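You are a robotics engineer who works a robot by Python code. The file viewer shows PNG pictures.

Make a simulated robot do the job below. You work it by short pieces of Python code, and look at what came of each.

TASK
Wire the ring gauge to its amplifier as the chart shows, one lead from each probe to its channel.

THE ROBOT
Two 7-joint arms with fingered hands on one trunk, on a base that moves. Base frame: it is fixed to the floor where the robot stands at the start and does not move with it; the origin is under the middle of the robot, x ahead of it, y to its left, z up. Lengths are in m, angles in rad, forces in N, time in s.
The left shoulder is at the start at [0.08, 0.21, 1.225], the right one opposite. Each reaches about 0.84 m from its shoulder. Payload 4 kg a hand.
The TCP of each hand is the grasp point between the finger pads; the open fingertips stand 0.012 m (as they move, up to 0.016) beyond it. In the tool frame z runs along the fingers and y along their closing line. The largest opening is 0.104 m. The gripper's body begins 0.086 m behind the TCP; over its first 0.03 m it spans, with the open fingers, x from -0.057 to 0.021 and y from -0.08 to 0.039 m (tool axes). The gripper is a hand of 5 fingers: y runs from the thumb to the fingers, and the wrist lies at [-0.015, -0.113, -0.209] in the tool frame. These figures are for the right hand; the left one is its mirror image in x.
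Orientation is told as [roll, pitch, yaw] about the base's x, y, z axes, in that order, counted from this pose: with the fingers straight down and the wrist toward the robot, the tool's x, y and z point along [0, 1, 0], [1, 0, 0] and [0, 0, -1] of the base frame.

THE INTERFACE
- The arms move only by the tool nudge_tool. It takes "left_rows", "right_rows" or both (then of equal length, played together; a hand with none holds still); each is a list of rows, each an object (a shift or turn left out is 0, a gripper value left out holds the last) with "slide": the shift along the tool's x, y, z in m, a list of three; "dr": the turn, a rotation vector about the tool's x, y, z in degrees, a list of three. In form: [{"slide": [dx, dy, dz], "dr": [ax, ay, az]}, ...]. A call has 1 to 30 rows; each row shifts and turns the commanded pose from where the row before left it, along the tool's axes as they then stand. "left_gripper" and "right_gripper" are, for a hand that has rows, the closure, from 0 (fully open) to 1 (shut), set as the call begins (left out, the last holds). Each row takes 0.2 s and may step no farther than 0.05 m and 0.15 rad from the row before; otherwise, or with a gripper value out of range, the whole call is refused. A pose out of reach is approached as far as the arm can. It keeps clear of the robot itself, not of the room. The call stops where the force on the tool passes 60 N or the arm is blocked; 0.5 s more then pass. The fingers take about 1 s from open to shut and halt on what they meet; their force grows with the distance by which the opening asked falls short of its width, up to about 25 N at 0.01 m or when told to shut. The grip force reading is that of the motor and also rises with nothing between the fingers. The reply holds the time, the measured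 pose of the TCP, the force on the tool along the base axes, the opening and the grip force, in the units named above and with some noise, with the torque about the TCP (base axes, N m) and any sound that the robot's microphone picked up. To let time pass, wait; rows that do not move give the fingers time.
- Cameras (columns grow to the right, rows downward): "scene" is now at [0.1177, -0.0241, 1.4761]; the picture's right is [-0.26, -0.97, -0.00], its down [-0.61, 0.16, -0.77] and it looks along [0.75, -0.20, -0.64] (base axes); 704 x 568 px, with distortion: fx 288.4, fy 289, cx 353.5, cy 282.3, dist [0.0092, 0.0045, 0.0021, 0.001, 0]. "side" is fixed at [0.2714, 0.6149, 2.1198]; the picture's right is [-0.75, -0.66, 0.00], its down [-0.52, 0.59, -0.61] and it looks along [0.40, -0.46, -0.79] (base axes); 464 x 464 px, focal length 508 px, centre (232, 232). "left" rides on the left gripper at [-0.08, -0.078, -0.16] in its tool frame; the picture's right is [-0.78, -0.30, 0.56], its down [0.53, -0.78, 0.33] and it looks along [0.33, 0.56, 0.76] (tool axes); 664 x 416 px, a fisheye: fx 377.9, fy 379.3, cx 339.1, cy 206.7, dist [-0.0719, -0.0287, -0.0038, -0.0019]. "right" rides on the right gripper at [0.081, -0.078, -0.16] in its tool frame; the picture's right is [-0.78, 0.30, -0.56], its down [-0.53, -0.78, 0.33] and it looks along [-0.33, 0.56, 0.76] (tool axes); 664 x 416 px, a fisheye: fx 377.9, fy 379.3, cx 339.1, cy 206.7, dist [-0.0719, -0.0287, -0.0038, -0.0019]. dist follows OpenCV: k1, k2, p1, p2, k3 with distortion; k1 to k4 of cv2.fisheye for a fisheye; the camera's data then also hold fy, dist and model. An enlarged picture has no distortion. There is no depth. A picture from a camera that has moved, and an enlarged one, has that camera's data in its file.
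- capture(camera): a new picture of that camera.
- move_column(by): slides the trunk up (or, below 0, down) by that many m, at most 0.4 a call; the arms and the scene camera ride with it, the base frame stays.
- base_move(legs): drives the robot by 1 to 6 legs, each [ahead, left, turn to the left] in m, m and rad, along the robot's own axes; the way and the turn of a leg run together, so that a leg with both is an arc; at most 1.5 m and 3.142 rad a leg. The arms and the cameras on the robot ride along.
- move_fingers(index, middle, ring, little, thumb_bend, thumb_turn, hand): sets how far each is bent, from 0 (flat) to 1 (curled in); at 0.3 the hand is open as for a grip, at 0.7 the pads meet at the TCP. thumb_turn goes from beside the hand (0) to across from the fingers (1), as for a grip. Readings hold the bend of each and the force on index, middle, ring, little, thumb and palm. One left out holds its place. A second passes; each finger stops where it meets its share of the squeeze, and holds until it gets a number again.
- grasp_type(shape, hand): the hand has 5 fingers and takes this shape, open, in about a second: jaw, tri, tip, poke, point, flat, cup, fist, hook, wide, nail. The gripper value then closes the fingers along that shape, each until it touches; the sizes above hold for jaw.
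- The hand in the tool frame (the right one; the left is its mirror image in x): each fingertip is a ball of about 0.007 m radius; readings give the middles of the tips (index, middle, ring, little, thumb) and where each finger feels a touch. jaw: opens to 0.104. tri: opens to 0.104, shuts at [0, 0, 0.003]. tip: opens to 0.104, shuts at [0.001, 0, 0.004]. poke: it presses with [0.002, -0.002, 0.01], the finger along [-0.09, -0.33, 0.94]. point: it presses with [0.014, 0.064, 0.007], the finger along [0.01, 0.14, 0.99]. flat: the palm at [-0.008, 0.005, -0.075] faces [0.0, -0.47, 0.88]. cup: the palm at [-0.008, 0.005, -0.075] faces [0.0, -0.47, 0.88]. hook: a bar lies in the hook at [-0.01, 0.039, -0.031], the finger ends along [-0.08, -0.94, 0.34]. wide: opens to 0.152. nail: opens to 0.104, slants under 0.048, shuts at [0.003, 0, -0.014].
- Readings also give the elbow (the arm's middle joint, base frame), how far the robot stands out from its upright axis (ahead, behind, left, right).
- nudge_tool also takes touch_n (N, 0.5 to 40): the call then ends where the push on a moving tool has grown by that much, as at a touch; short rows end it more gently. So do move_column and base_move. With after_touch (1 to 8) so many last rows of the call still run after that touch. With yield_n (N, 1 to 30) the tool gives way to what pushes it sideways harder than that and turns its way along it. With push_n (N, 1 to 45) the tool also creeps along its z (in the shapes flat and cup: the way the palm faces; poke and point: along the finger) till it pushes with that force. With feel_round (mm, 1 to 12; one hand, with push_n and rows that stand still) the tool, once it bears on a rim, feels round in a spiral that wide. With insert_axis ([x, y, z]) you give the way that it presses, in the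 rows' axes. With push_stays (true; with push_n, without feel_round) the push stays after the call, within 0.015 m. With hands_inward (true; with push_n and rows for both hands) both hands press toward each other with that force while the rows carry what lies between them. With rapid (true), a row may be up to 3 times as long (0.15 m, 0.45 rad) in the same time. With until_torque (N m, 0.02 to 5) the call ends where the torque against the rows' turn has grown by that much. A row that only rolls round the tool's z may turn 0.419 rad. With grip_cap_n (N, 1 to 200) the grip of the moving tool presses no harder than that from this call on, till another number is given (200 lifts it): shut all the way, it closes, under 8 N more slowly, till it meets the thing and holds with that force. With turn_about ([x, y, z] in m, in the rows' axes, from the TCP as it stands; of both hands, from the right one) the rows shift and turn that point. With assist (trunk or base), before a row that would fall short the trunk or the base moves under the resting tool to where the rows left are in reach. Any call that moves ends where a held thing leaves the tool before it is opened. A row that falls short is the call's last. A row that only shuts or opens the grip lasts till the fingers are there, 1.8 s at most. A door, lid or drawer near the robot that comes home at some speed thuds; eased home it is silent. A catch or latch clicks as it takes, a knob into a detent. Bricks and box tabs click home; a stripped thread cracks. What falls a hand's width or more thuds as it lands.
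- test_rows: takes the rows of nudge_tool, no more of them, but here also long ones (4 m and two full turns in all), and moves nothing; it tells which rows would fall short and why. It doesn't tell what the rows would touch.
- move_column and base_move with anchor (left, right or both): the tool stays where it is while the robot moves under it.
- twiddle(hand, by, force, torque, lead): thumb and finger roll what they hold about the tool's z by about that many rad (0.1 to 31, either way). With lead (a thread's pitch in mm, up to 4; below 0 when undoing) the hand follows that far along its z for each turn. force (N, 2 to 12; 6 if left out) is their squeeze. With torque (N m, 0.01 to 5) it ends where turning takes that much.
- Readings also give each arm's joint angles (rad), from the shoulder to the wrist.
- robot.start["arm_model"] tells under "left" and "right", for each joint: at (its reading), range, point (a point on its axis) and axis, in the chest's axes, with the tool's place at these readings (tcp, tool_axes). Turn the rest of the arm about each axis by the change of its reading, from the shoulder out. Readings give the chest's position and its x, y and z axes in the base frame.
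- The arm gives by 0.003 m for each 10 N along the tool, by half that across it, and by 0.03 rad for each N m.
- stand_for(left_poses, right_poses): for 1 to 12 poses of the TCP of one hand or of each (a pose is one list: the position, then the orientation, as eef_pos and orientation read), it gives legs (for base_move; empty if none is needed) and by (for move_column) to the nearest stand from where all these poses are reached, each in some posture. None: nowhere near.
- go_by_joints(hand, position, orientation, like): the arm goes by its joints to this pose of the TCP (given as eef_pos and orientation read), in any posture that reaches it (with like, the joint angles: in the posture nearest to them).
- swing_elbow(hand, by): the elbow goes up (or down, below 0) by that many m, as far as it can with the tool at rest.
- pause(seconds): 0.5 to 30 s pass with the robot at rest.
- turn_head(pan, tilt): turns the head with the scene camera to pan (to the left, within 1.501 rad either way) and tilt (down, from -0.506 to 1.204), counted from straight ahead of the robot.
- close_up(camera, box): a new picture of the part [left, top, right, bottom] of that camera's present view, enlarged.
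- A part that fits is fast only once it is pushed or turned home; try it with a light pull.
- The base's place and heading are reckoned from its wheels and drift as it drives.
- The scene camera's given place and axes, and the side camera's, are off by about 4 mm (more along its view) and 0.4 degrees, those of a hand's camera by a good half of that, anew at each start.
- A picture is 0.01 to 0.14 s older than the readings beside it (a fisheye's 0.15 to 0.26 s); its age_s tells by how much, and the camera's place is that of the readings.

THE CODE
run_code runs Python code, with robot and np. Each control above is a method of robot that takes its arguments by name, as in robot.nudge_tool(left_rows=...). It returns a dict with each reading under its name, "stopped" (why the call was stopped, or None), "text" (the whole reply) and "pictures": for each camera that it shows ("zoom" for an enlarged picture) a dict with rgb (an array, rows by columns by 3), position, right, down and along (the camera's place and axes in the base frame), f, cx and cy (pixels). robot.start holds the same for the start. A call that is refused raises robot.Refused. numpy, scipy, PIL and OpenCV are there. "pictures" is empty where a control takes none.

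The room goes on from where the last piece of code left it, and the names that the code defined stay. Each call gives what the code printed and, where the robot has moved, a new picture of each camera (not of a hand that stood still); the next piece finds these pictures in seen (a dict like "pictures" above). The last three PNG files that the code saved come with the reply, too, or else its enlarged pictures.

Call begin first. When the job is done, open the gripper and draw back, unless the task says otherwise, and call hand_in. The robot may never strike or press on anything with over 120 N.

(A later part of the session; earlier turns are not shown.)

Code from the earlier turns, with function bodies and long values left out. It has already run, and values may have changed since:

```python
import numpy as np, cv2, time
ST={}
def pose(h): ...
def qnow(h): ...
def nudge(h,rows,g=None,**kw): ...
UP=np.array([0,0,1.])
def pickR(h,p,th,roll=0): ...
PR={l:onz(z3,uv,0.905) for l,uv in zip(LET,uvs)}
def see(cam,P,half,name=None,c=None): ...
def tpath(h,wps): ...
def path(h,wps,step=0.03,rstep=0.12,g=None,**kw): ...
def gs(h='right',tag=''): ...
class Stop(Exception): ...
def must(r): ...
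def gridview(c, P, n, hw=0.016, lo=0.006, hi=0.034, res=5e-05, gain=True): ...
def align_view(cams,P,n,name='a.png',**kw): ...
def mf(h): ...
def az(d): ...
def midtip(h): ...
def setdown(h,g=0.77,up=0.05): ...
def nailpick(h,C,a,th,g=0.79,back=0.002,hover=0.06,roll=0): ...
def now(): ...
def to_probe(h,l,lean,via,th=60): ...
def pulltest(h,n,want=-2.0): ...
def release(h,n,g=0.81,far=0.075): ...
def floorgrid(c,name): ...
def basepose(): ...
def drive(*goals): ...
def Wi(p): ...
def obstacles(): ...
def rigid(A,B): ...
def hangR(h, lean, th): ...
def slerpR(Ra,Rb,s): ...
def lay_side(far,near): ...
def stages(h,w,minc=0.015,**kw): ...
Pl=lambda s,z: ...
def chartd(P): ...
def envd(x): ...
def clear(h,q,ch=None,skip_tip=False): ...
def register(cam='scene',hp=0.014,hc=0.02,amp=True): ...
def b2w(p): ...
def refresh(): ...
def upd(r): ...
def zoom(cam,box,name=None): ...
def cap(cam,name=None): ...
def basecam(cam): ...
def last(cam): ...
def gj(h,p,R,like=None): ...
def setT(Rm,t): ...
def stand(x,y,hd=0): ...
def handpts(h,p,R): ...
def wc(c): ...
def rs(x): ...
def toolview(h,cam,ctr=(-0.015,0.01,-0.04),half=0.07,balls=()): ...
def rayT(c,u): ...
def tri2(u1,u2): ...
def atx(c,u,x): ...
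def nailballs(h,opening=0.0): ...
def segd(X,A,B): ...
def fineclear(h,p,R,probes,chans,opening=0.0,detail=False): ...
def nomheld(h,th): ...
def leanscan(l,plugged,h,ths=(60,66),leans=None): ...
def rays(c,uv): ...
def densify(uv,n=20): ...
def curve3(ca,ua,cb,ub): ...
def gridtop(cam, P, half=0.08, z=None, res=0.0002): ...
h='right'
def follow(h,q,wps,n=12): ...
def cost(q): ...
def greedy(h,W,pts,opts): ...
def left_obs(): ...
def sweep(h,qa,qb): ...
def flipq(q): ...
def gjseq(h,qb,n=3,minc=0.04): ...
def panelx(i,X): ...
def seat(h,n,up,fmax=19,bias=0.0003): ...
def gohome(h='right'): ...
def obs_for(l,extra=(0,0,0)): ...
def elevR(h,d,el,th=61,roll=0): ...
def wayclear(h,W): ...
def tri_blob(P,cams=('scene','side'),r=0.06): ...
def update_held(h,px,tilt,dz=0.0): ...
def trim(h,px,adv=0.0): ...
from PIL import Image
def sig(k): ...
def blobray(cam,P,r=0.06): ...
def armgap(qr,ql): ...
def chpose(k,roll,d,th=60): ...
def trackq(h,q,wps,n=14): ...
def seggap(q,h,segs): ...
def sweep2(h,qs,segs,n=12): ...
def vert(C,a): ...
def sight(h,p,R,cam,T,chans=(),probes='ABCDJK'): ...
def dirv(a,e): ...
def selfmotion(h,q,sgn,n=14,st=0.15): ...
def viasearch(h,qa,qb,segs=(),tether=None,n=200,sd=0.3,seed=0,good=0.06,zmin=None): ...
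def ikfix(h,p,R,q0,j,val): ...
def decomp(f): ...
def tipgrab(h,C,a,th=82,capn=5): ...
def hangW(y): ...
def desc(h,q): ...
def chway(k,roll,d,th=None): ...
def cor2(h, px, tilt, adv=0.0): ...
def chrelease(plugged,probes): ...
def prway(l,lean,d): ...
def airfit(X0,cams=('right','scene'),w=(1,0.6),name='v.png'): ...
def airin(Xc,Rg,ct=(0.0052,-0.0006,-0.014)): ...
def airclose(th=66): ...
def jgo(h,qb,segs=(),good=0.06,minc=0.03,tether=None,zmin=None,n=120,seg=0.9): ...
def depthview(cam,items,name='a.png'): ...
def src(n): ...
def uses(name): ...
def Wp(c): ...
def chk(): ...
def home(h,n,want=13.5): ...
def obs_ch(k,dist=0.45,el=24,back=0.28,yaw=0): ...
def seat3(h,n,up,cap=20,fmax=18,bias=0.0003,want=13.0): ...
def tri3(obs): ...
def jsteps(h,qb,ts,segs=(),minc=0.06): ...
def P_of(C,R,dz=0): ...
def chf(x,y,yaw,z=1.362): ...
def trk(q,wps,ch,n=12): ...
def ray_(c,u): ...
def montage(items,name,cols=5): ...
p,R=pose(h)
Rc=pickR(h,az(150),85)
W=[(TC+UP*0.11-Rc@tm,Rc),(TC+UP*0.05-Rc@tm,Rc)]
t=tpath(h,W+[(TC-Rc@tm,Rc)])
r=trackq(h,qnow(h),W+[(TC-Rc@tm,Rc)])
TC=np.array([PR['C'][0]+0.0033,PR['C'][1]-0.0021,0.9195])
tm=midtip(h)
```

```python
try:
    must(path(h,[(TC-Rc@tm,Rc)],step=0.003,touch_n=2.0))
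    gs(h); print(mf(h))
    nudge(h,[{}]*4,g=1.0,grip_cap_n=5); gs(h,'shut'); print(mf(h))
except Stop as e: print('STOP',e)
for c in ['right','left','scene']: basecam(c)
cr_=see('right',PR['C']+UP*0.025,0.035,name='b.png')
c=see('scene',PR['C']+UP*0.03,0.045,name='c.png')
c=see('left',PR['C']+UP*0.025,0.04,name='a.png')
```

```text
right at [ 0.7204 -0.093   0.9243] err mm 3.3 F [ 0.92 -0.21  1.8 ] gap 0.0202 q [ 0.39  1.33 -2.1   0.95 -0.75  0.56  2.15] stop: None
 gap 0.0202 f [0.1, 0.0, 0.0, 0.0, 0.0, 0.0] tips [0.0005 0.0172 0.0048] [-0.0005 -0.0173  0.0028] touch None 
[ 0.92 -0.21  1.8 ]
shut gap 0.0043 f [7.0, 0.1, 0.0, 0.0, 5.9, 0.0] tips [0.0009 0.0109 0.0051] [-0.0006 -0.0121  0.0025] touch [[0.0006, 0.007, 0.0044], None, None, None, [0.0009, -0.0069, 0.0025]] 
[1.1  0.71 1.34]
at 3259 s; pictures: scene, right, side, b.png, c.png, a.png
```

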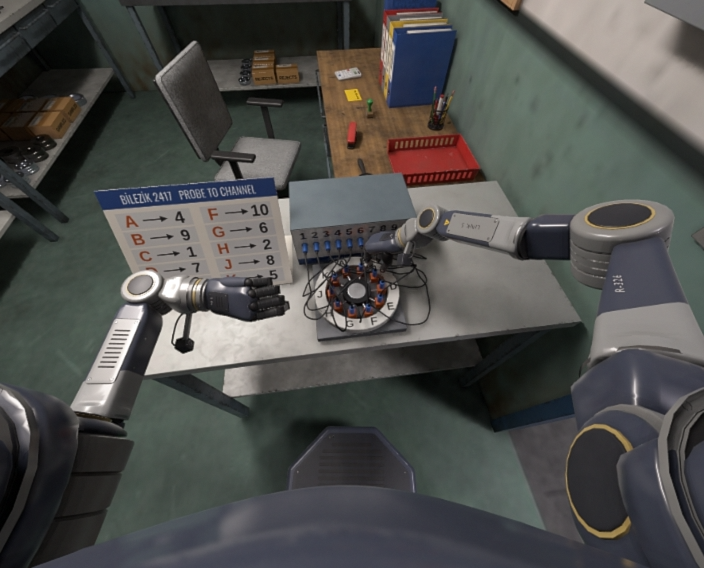

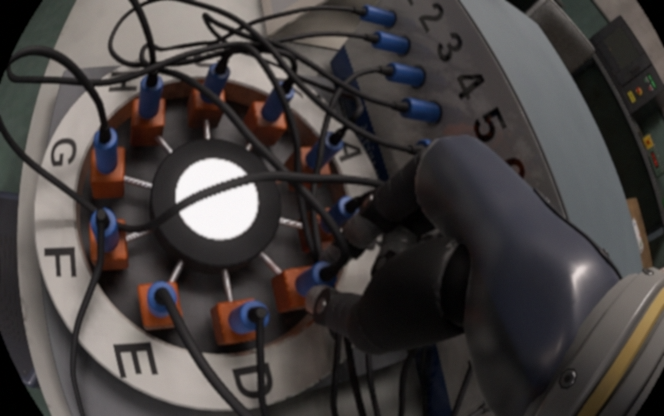

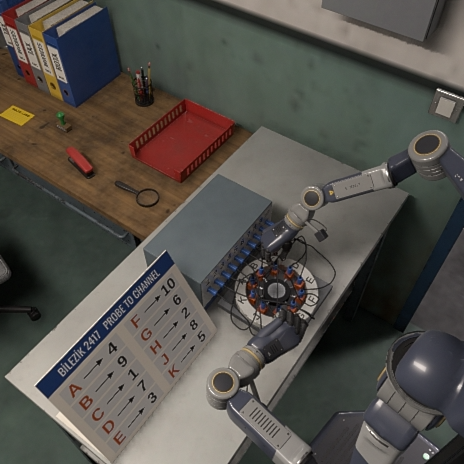

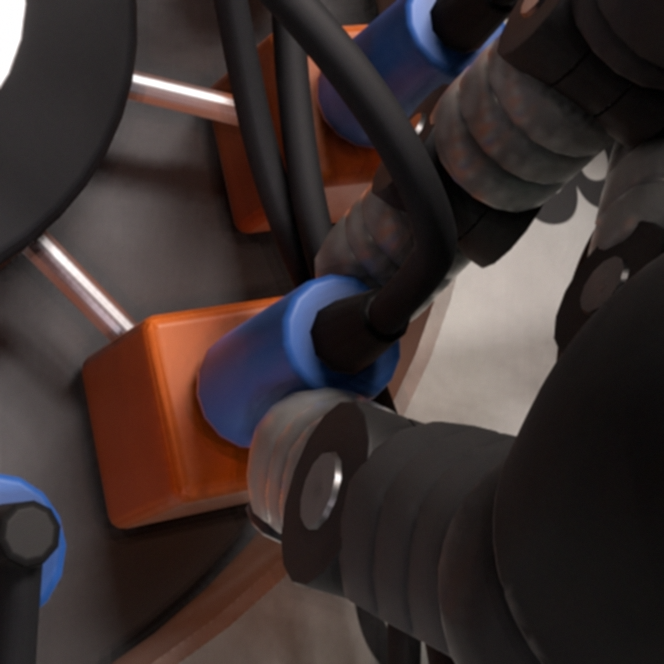

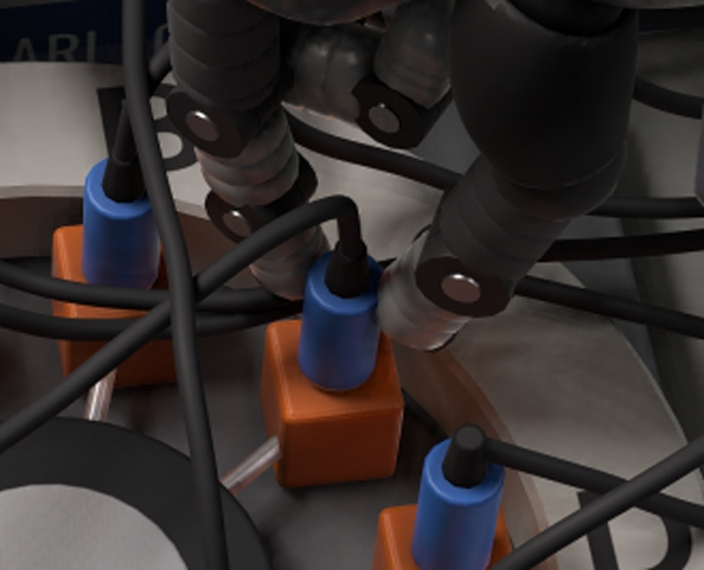

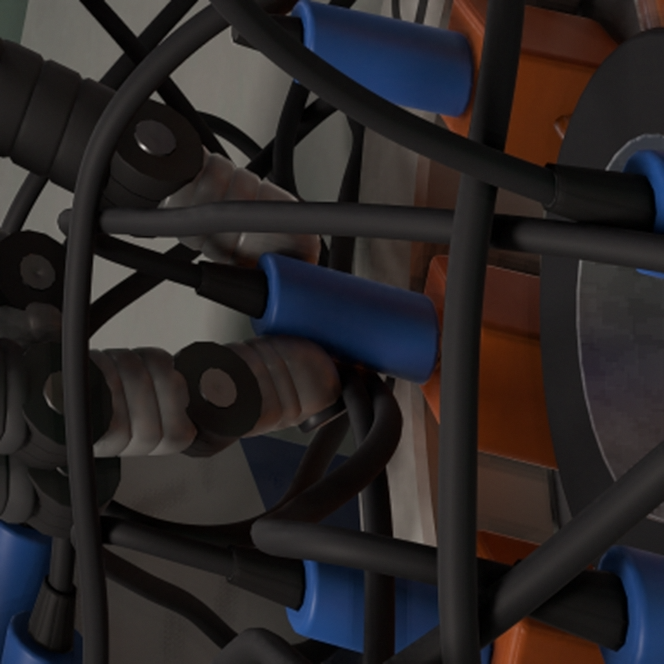

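```python
nudge(h,[{}]*3,g=1.0,grip_cap_n=22); gs(h); print(mf(h))
p0=pose(h)[0]
for i in range(10):
    r=nudge(h,[{'slide':[float(x) for x in pose(h)[1].T@(-UP*0.001)]},{},{}])
    f=mf(h); ff=ST['right_finger forces']
    print('down %.1f push %.1f side %.1f'%((p0-pose(h)[0])[2]*1e3,f[2],np.linalg.norm(f[:2])),ff[0],ff[4],r.get('heard'),r['stopped'])
    if f[2]>14.5 or r['stopped']: break
for c in ['right','left','scene']: basecam(c)
align_view(['left'],PR['C'],UP,name='a.png'); gs(h)
```

```text
gap 0.0018 f [14.3, 0.0, 0.0, 0.0, 12.6, 0.0] tips [0.0009 0.0109 0.0051] [-0.0006 -0.0093  0.0027] touch [[0.0026, 0.0062, 0.006], None, None, None, [0.0015, -0.0057, 0.0034]] 
[1.51 0.89 1.06]
down 1.3 push 3.6 side 2.0 21.0 19.0 None None
down 1.3 push 4.1 side 2.0 21.0 19.0 None None
down 1.4 push 5.2 side 2.3 21.3 19.2 None None
down 1.7 push 7.3 side 1.7 21.4 19.9 None None
down 1.9 push 8.4 side 1.7 21.5 20.0 None None
down 1.3 push 9.1 side 1.4 21.6 20.2 None None
down 1.8 push 10.7 side 0.5 21.4 20.4 None None
down 2.4 push 11.5 side 1.3 21.4 20.5 None None
down 2.6 push 13.5 side 0.6 21.5 21.0 None None
down 3.7 push 13.9 side 1.1 21.8 21.1 None None
panel width 641 20 px/mm; e [array([-0.8372, -0.5468,  0.    ])]
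 gap 0.0014 f [21.8, 0.0, 0.0, 0.0, 21.1, 0.1] tips [0.0016 0.0108 0.0052] [-0.0019 -0.0091  0.0028] touch [[0.0021, 0.0068, 0.0045], None, None, None, [0.0019, -0.0051, 0.0032]]
at 3267 s; pictures: scene, right, side, a.png
```

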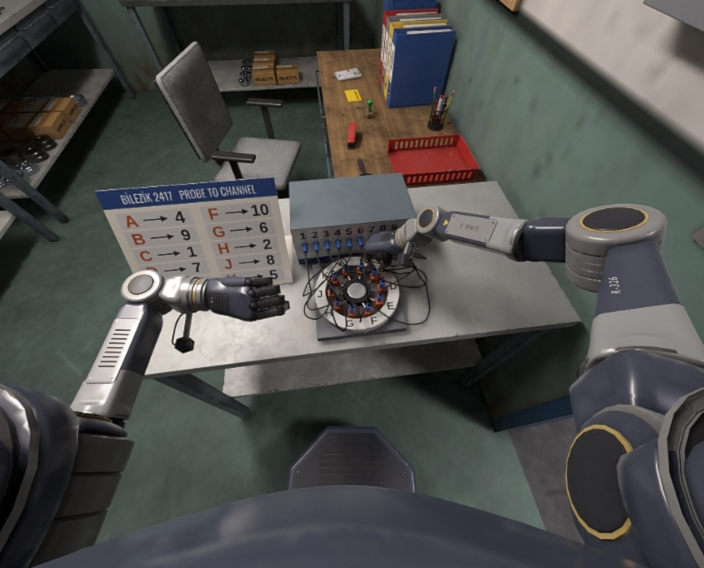

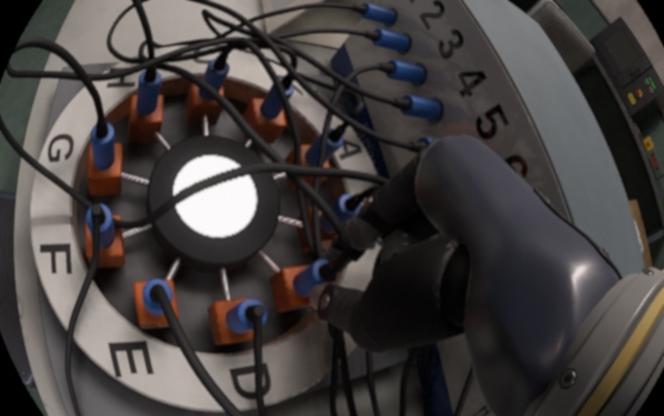

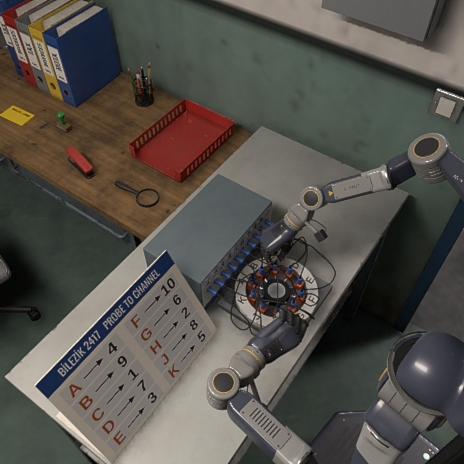

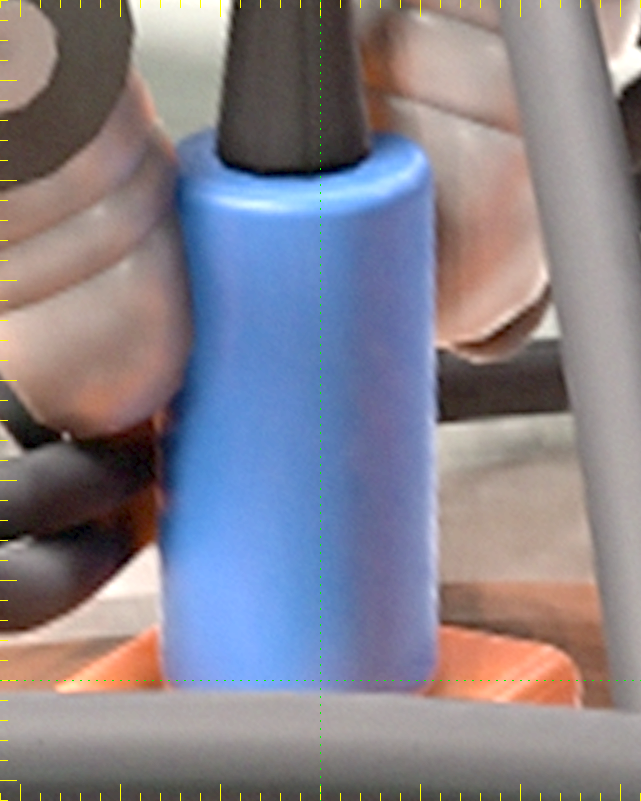

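```python
for i in range(3):
    r=nudge(h,[{'slide':[float(x) for x in pose(h)[1].T@(-UP*0.001)]},{},{}])
    f=mf(h); print('down %.1f push %.1f side %.1f'%((p0-pose(h)[0])[2]*1e3,f[2],np.linalg.norm(f[:2])),r.get('heard'),r['stopped'])
    if f[2]>16: break
def shot():
    c=see('left',PR['C']+UP*0.013,0.028); im,e=gridview(c,PR['C'],UP); return im
ims=[shot()]
for i in range(24):
    r=nudge(h,[{'slide':[float(x) for x in pose(h)[1].T@(UP*0.001)]},{},{}])
    f=mf(h); print('down %.1f push %.1f'%((p0-pose(h)[0])[2]*1e3,f[2]),r.get('heard') or '',end=' | ')
    if len(ims)==1 and f[2]<1.5: ims.append(shot())
    if f[2]<-2.5 or r.get('heard'): break
ims.append(shot()); Image.fromarray(np.hstack(ims)).save('a.png'); gs(h)
```

```text
down 3.9 push 15.0 side 1.9 None None
down 4.2 push 17.1 side 1.1 None None
down 4.1 push 15.9  | down 4.0 push 14.0  | down 3.9 push 11.9  | down 3.7 push 10.1  | down 3.5 push 7.6  | down 3.3 push 5.4  | down 3.3 push 5.4  | down 2.7 push 3.6  | down 2.4 push 2.1  | down 2.2 push -0.0  | down 3.1 push 0.1  | down 2.8 push -0.1  | down 1.5 push -0.7  | down 1.0 push -2.0  | down -1.8 push -2.0  | down -2.2 push -1.3  | down -5.0 push -0.3  | down -5.5 push 0.3  | down -6.0 push 0.5  | down -8.3 push 0.1  | down -8.7 push 0.6  | down -10.3 push -0.3  | down -9.8 push 0.1  | down -9.9 push -0.0  |  gap 0.0 f [0.1, 0.1, 0.0, 0.1, 0.1, 0.1] tips [ 0.0034 -0.0022  0.0021] [-0.0072  0.0019  0.0012] touch None
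at 3290 s; pictures: scene, right, side, a.png
```

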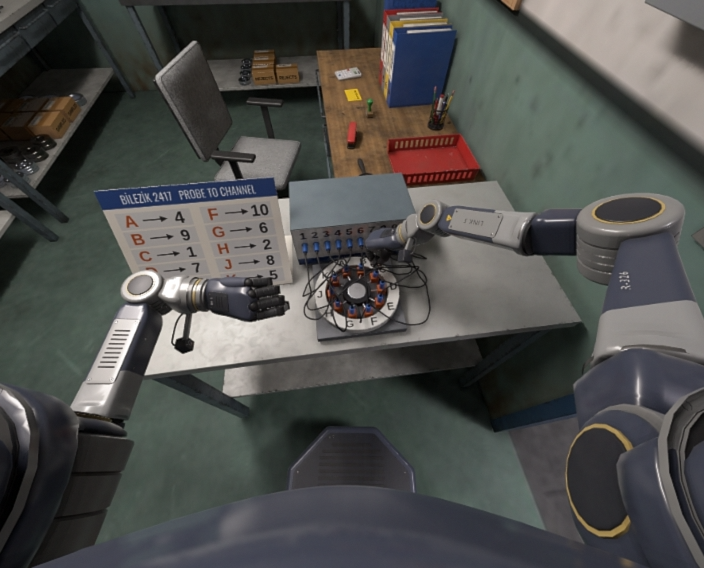

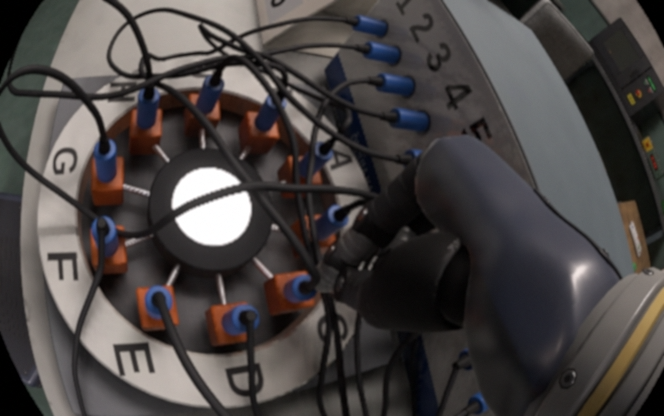

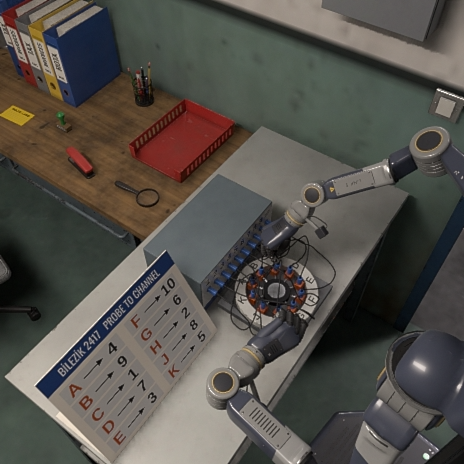

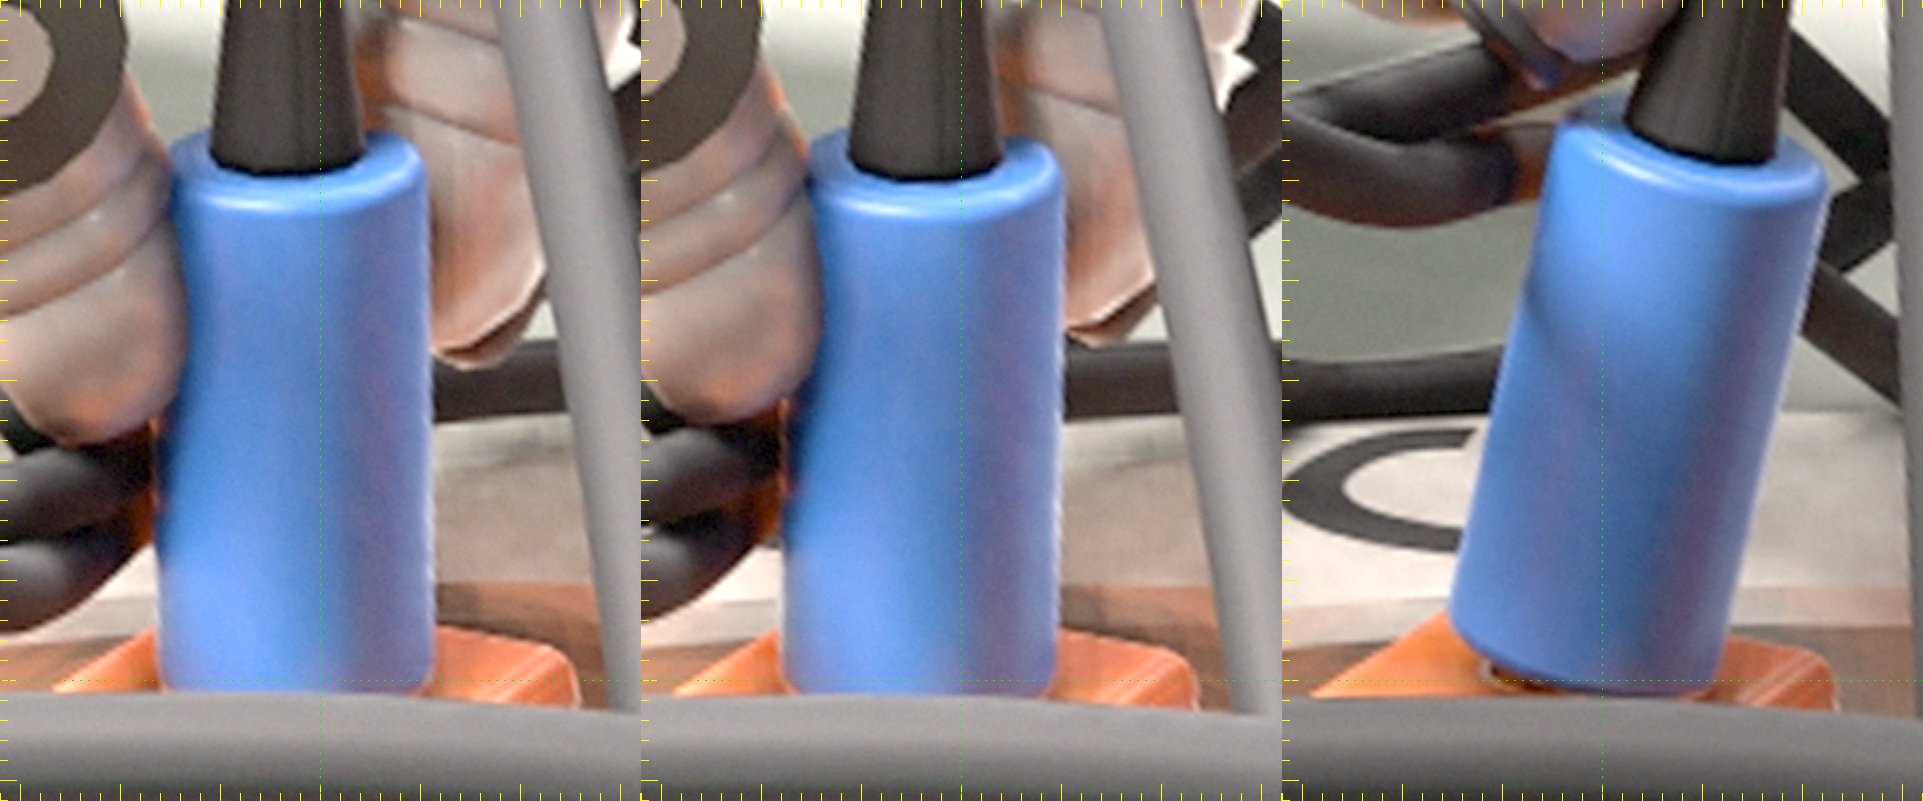

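```python
cr_=see('right',PR['C']+UP*0.025,0.035,name='b.png')
nudge(h,[{}]*4,g=0.8); gs(h); print(mf(h))
robot.pause(seconds=0.6)
for c in ['right','left','scene','side']: basecam(c)
align_view(['right','scene','left'],PR['C'],UP,name='a.png')
c=see('right',PR['C']+UP*0.025,0.035,name='c.png')
```

```text
gap 0.021 f [0.0, 0.0, 0.2, 0.0, 0.0, 0.0] tips [-0.0001  0.0166  0.0034] [ 0.0001 -0.0189  0.0023] touch None 
[0.48 0.36 0.04]
panel width 641 20 px/mm; e [array([ 0.4034, -0.915 ,  0.    ]), array([-0.1672, -0.9859,  0.    ]), array([-0.8393, -0.5437,  0.    ])]
at 3297 s; pictures: scene, right, side, b.png, a.png, c.png
```

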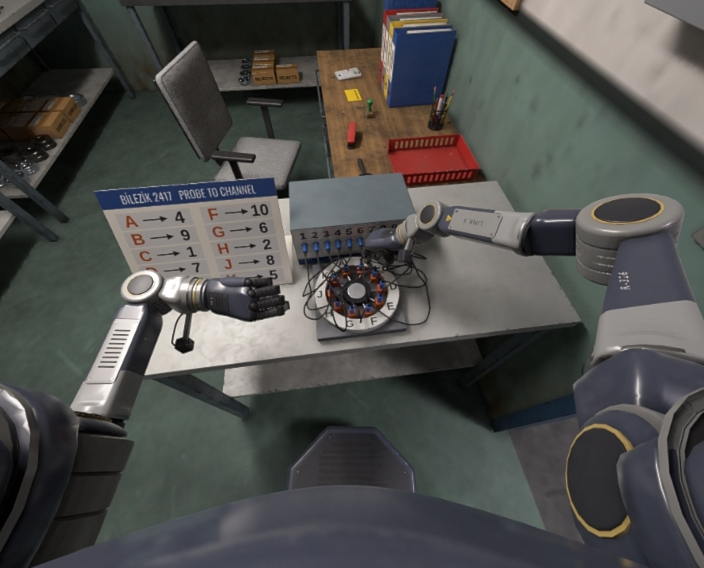

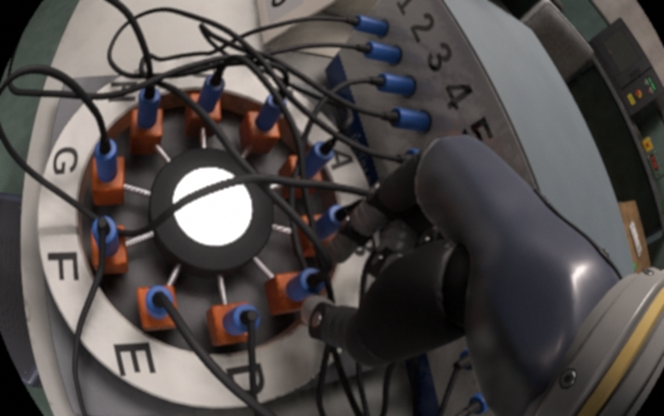

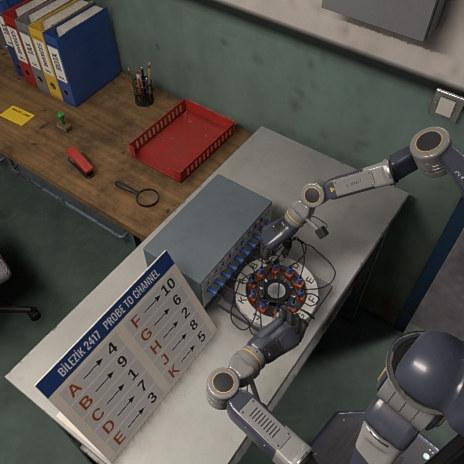

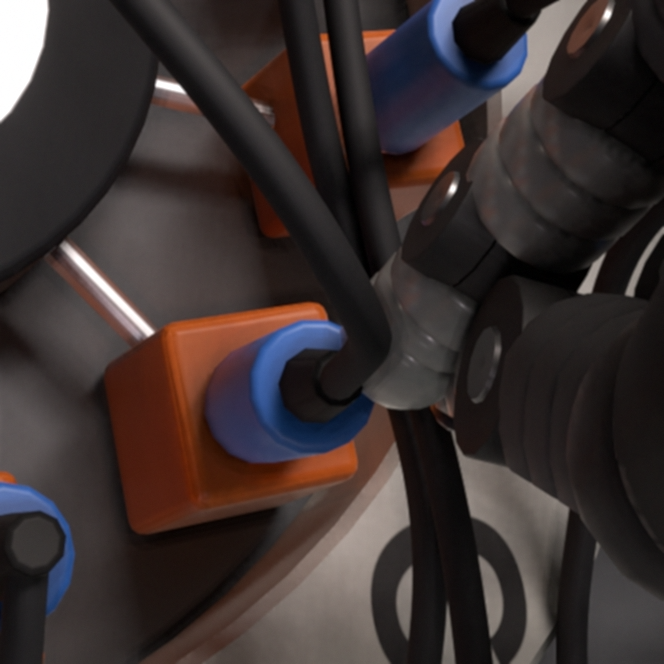

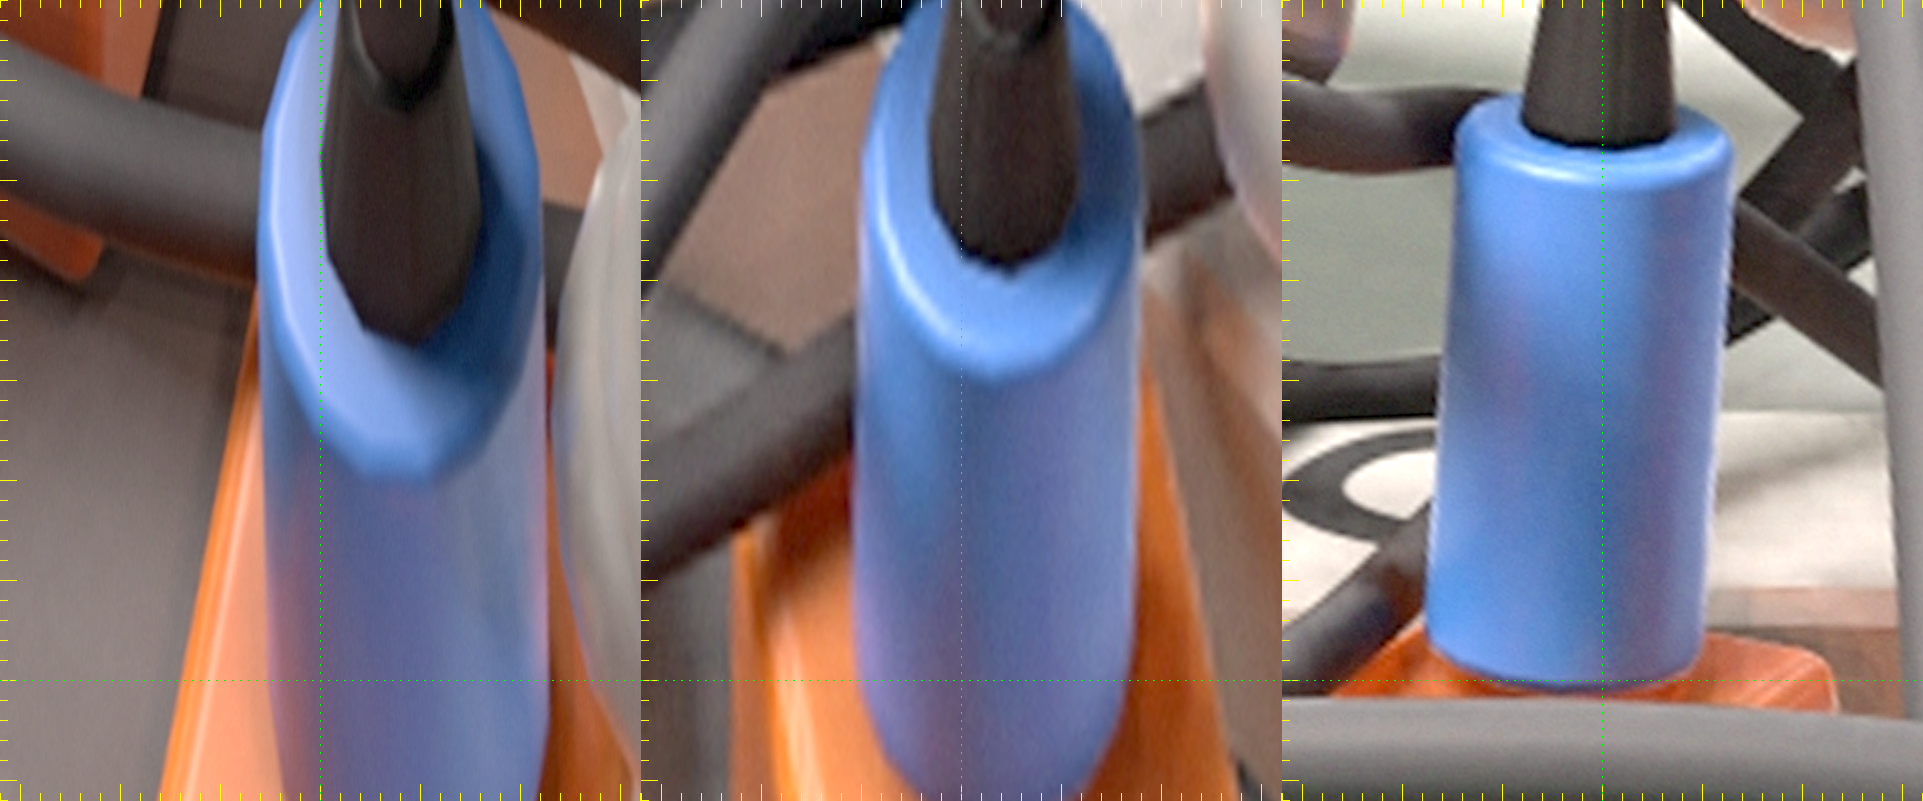

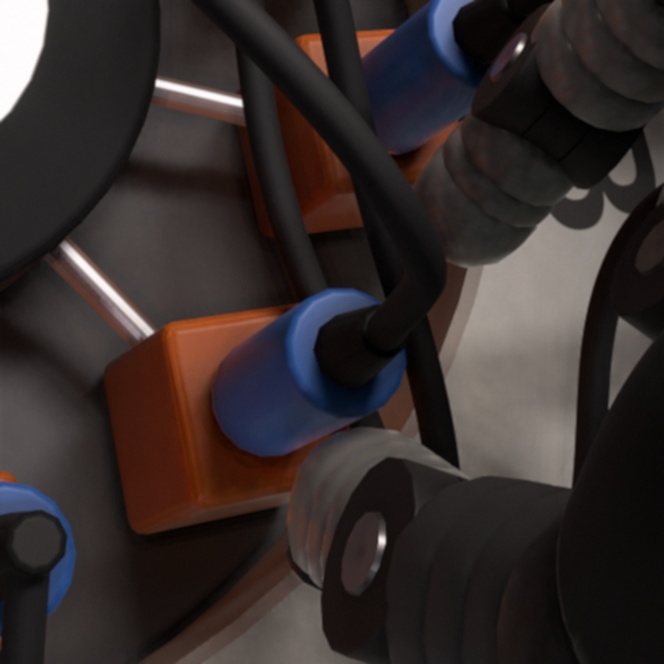

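```python
def centring(n=6):
    o=[]
    for i in range(n):
        nudge(h,[{}])
        T=np.array(ST['right_fingertips']); tc=ST.get('right_touch') 
        o.append((T[0],T[4]))
    return o
src('gs')
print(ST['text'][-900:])
```

```text
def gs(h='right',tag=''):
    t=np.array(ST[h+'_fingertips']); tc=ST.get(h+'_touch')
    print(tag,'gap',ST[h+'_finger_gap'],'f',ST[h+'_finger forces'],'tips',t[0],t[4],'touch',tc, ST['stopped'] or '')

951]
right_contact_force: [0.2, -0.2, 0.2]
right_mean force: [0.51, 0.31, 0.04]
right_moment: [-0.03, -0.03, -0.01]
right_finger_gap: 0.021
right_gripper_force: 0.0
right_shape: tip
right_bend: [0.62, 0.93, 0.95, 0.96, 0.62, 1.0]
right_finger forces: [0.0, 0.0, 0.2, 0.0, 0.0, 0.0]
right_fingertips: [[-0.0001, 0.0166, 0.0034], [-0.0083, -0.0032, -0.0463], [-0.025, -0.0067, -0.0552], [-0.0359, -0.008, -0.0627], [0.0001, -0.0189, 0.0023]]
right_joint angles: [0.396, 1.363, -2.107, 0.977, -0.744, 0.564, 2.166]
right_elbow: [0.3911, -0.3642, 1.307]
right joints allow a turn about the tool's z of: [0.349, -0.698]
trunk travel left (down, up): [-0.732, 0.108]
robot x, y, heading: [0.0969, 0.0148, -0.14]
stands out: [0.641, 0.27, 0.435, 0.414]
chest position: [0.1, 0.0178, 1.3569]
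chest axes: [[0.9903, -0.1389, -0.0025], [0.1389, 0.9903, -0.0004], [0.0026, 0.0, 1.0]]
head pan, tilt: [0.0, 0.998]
at 3297 s; pictures: none, as the robot has not moved
```

```python
def centring(n=6):
    o=[]
    for i in range(n):
        nudge(h,[{}]); T=np.array(ST['right_fingertips']); tc=ST.get('right_touch')
        if tc and tc[0] is not None and tc[4] is not None: o.append([T[0][0],tc[0][0]-T[0][0],T[4][0],tc[4][0]-T[4][0]])
    o=np.array(o)*1e3; m=o.mean(0); print('index x %.1f touch off %.1f | thumb x %.1f touch off %.1f (n=%d)'%(*m,len(o))); return m
tm=midtip(h)
TC=np.array([PR['C'][0]+0.00175,PR['C'][1]-0.0024,0.9155])
try:
    must(path(h,[(TC+UP*0.012-Rc@tm,Rc),(TC-Rc@tm,Rc)],step=0.003,touch_n=2.5))
    robot.pause(seconds=0.5); f0=mf(h); print('baseline',f0)
    nudge(h,[{}]*4,g=1.0,grip_cap_n=4); gs(h,'shut'); print(mf(h))
    m=centring()
except Stop as e: print('STOP',e)
for c in ['right','left','scene']: basecam(c)
cr_=see('right',PR['C']+UP*0.022,0.03,name='b.png')
Image.fromarray(shot()).save('a.png')
c=see('scene',PR['C']+UP*0.025,0.04,name='c.png')
```

```text
right at [ 0.7185 -0.0893  0.9234] err mm 5.1 F [ 0.86 -0.62  0.5 ] gap 0.0214 q [ 0.38  1.33 -2.1   0.95 -0.74  0.56  2.15] stop: stopped in row 8 (right hand): the force on the tool changed by as much as was asked; the commanded pose now lies on the row's line, as far along as the tool got
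STOP stopped in row 8 (right hand): the force on the tool changed by as much as was asked; the commanded pose now lies on the row's line, as far along as the tool got
at 3300 s; pictures: scene, right, side, b.png, a.png, c.png
```

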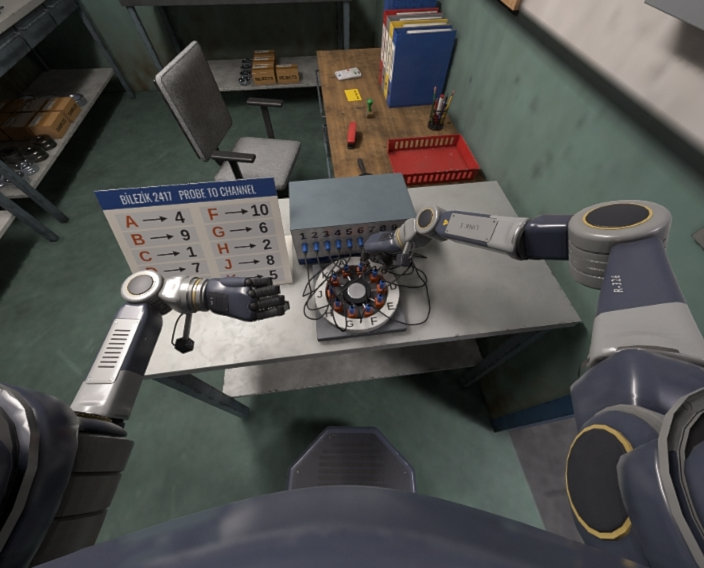

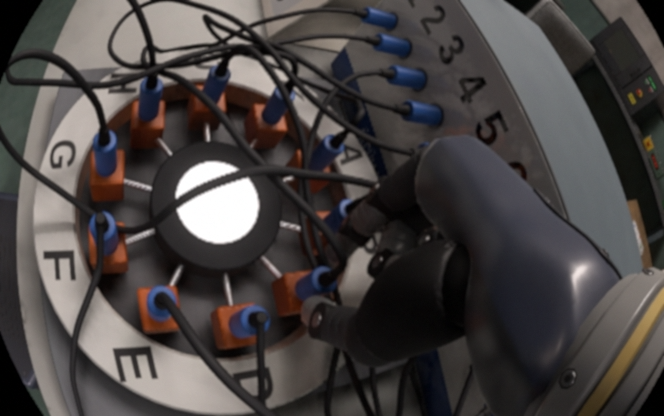

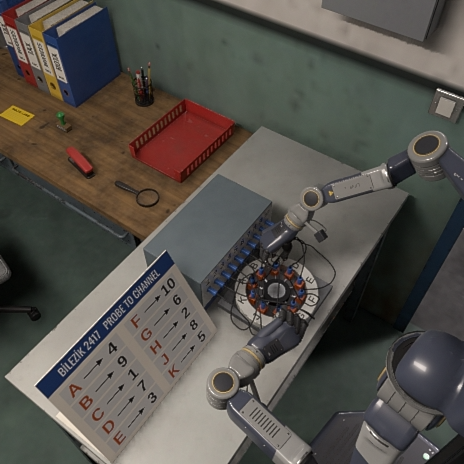

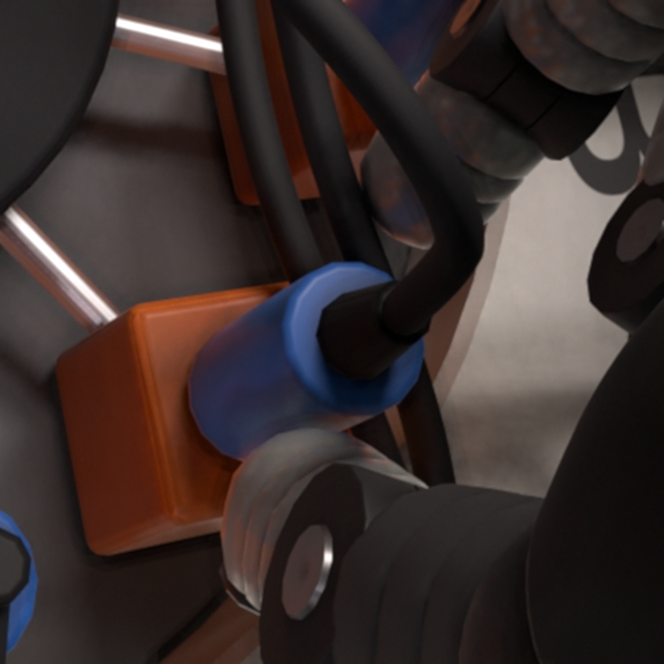

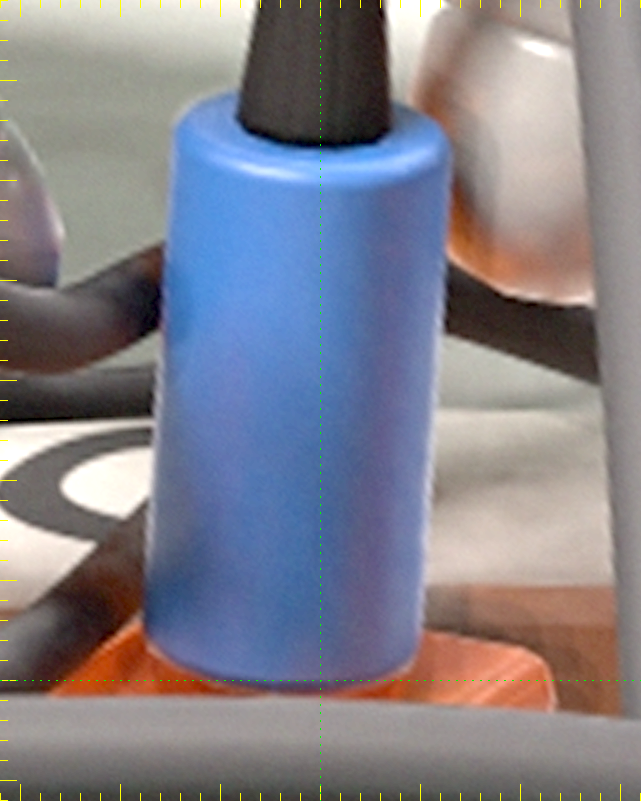

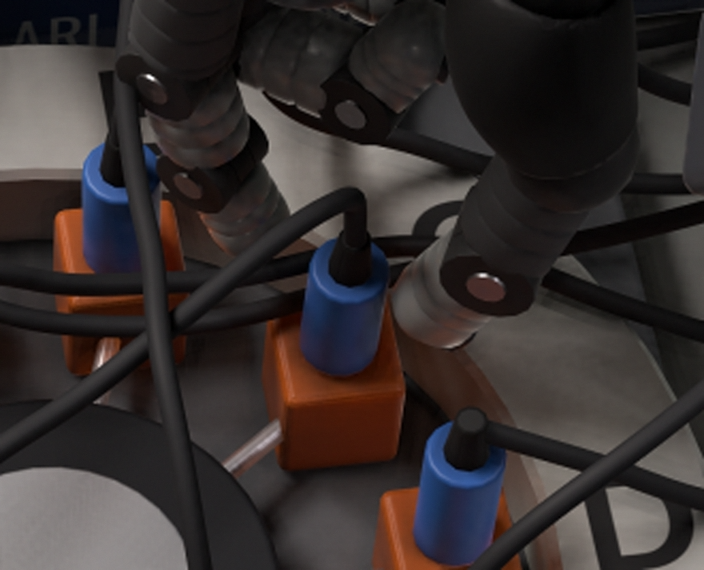

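```python
robot.pause(seconds=0.5); f0=mf(h); print('baseline',f0,pose(h)[0]+pose(h)[1]@midtip(h))
nudge(h,[{}]*4,g=1.0,grip_cap_n=4); gs(h,'shut'); print(mf(h))
m=centring(8)
for c in ['right','left','scene']: basecam(c)
cr_=see('right',PR['C']+UP*0.022,0.03,name='b.png')
Image.fromarray(shot()).save('a.png')
```

```text
baseline [ 0.86 -0.62  0.5 ] [ 0.7177 -0.0902  0.9206]
shut gap 0.0015 f [3.7, 0.1, 0.1, 0.0, 6.5, 0.0] tips [0.0004 0.0075 0.0051] [-0.0013 -0.0185  0.004 ] touch [[0.0011, 0.0021, 0.0051], None, None, None, [0.001, -0.0123, 0.0048]] 
[1.92 1.07 1.84]
index x 0.4 touch off 0.8 | thumb x -1.3 touch off 2.3 (n=8)
at 3304 s; pictures: scene, right, side, b.png, a.png
```

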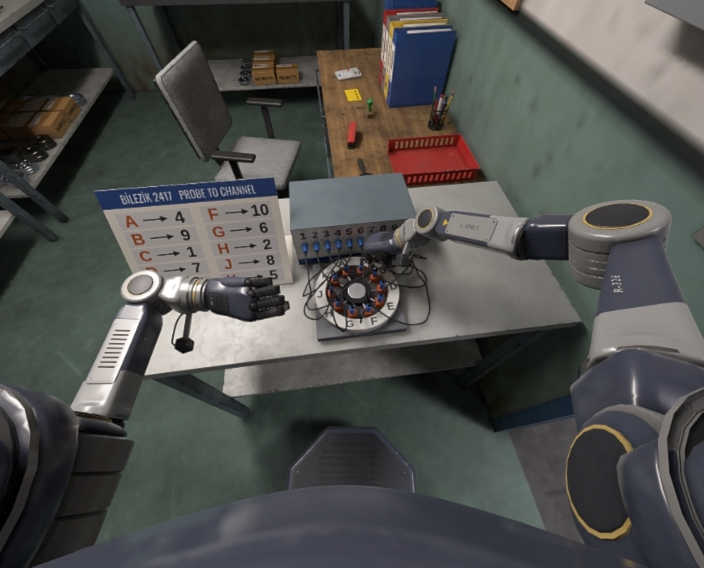

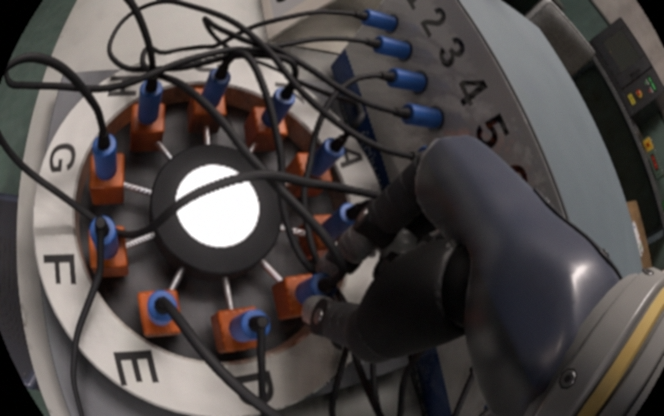

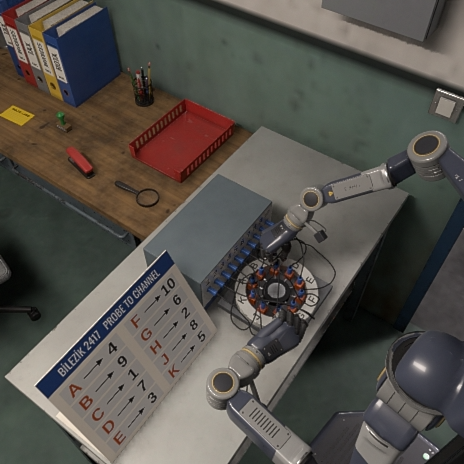

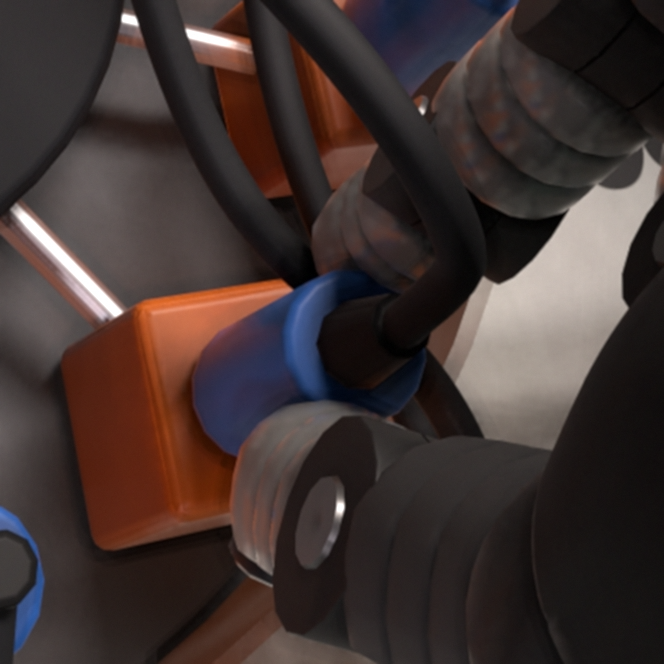

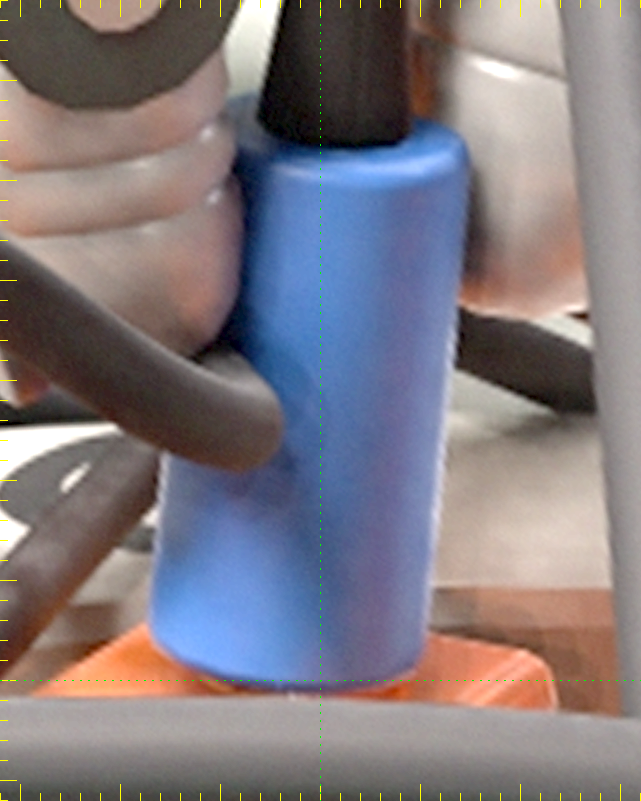

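```python
nudge(h,[{}]*4,g=0.82); gs(h)
p,R=pose(h)
def rel(d,step=0.003,**kw):
    R=pose(h)[1]; k=max(1,int(np.ceil(np.linalg.norm(d)/step)))
    return nudge(h,[{'slide':[float(x) for x in R.T@np.array(d)/k]}]*k+[{},{}],**kw)
rel(UP*0.009); rel(R[:,0]*0.0027-R[:,1]*0.0038)
print(pose(h)[0]+pose(h)[1]@midtip(h),ST['right_finger_gap'])
ims=[shot()]
r=rel(-UP*0.0125,step=0.002,touch_n=3.5); print(r['stopped'],mf(h),pose(h)[0]+pose(h)[1]@midtip(h)); gs(h)
basecam('left'); ims.append(shot()); Image.fromarray(np.hstack(ims)).save('a.png')
basecam('right'); cr_=see('right',PR['C']+UP*0.022,0.03,name='b.png')
```

```text
gap 0.0209 f [0.1, 0.1, 0.0, 0.0, 0.4, 0.1] tips [0.0003 0.0162 0.0035] [-0.0004 -0.0184  0.003 ] touch [None, None, None, None, [0.0008, -0.0098, 0.0029]] 
[ 0.7148 -0.0907  0.9288] 0.0211
None [-0.15 -0.48  0.17] [ 0.7149 -0.0919  0.9167]
 gap 0.0208 f [0.0, 0.1, 0.1, 0.0, 0.0, 0.1] tips [-0.0001  0.0168  0.0038] [-0.0004 -0.0167  0.0034] touch None
at 3311 s; pictures: scene, right, side, a.png, b.png
```

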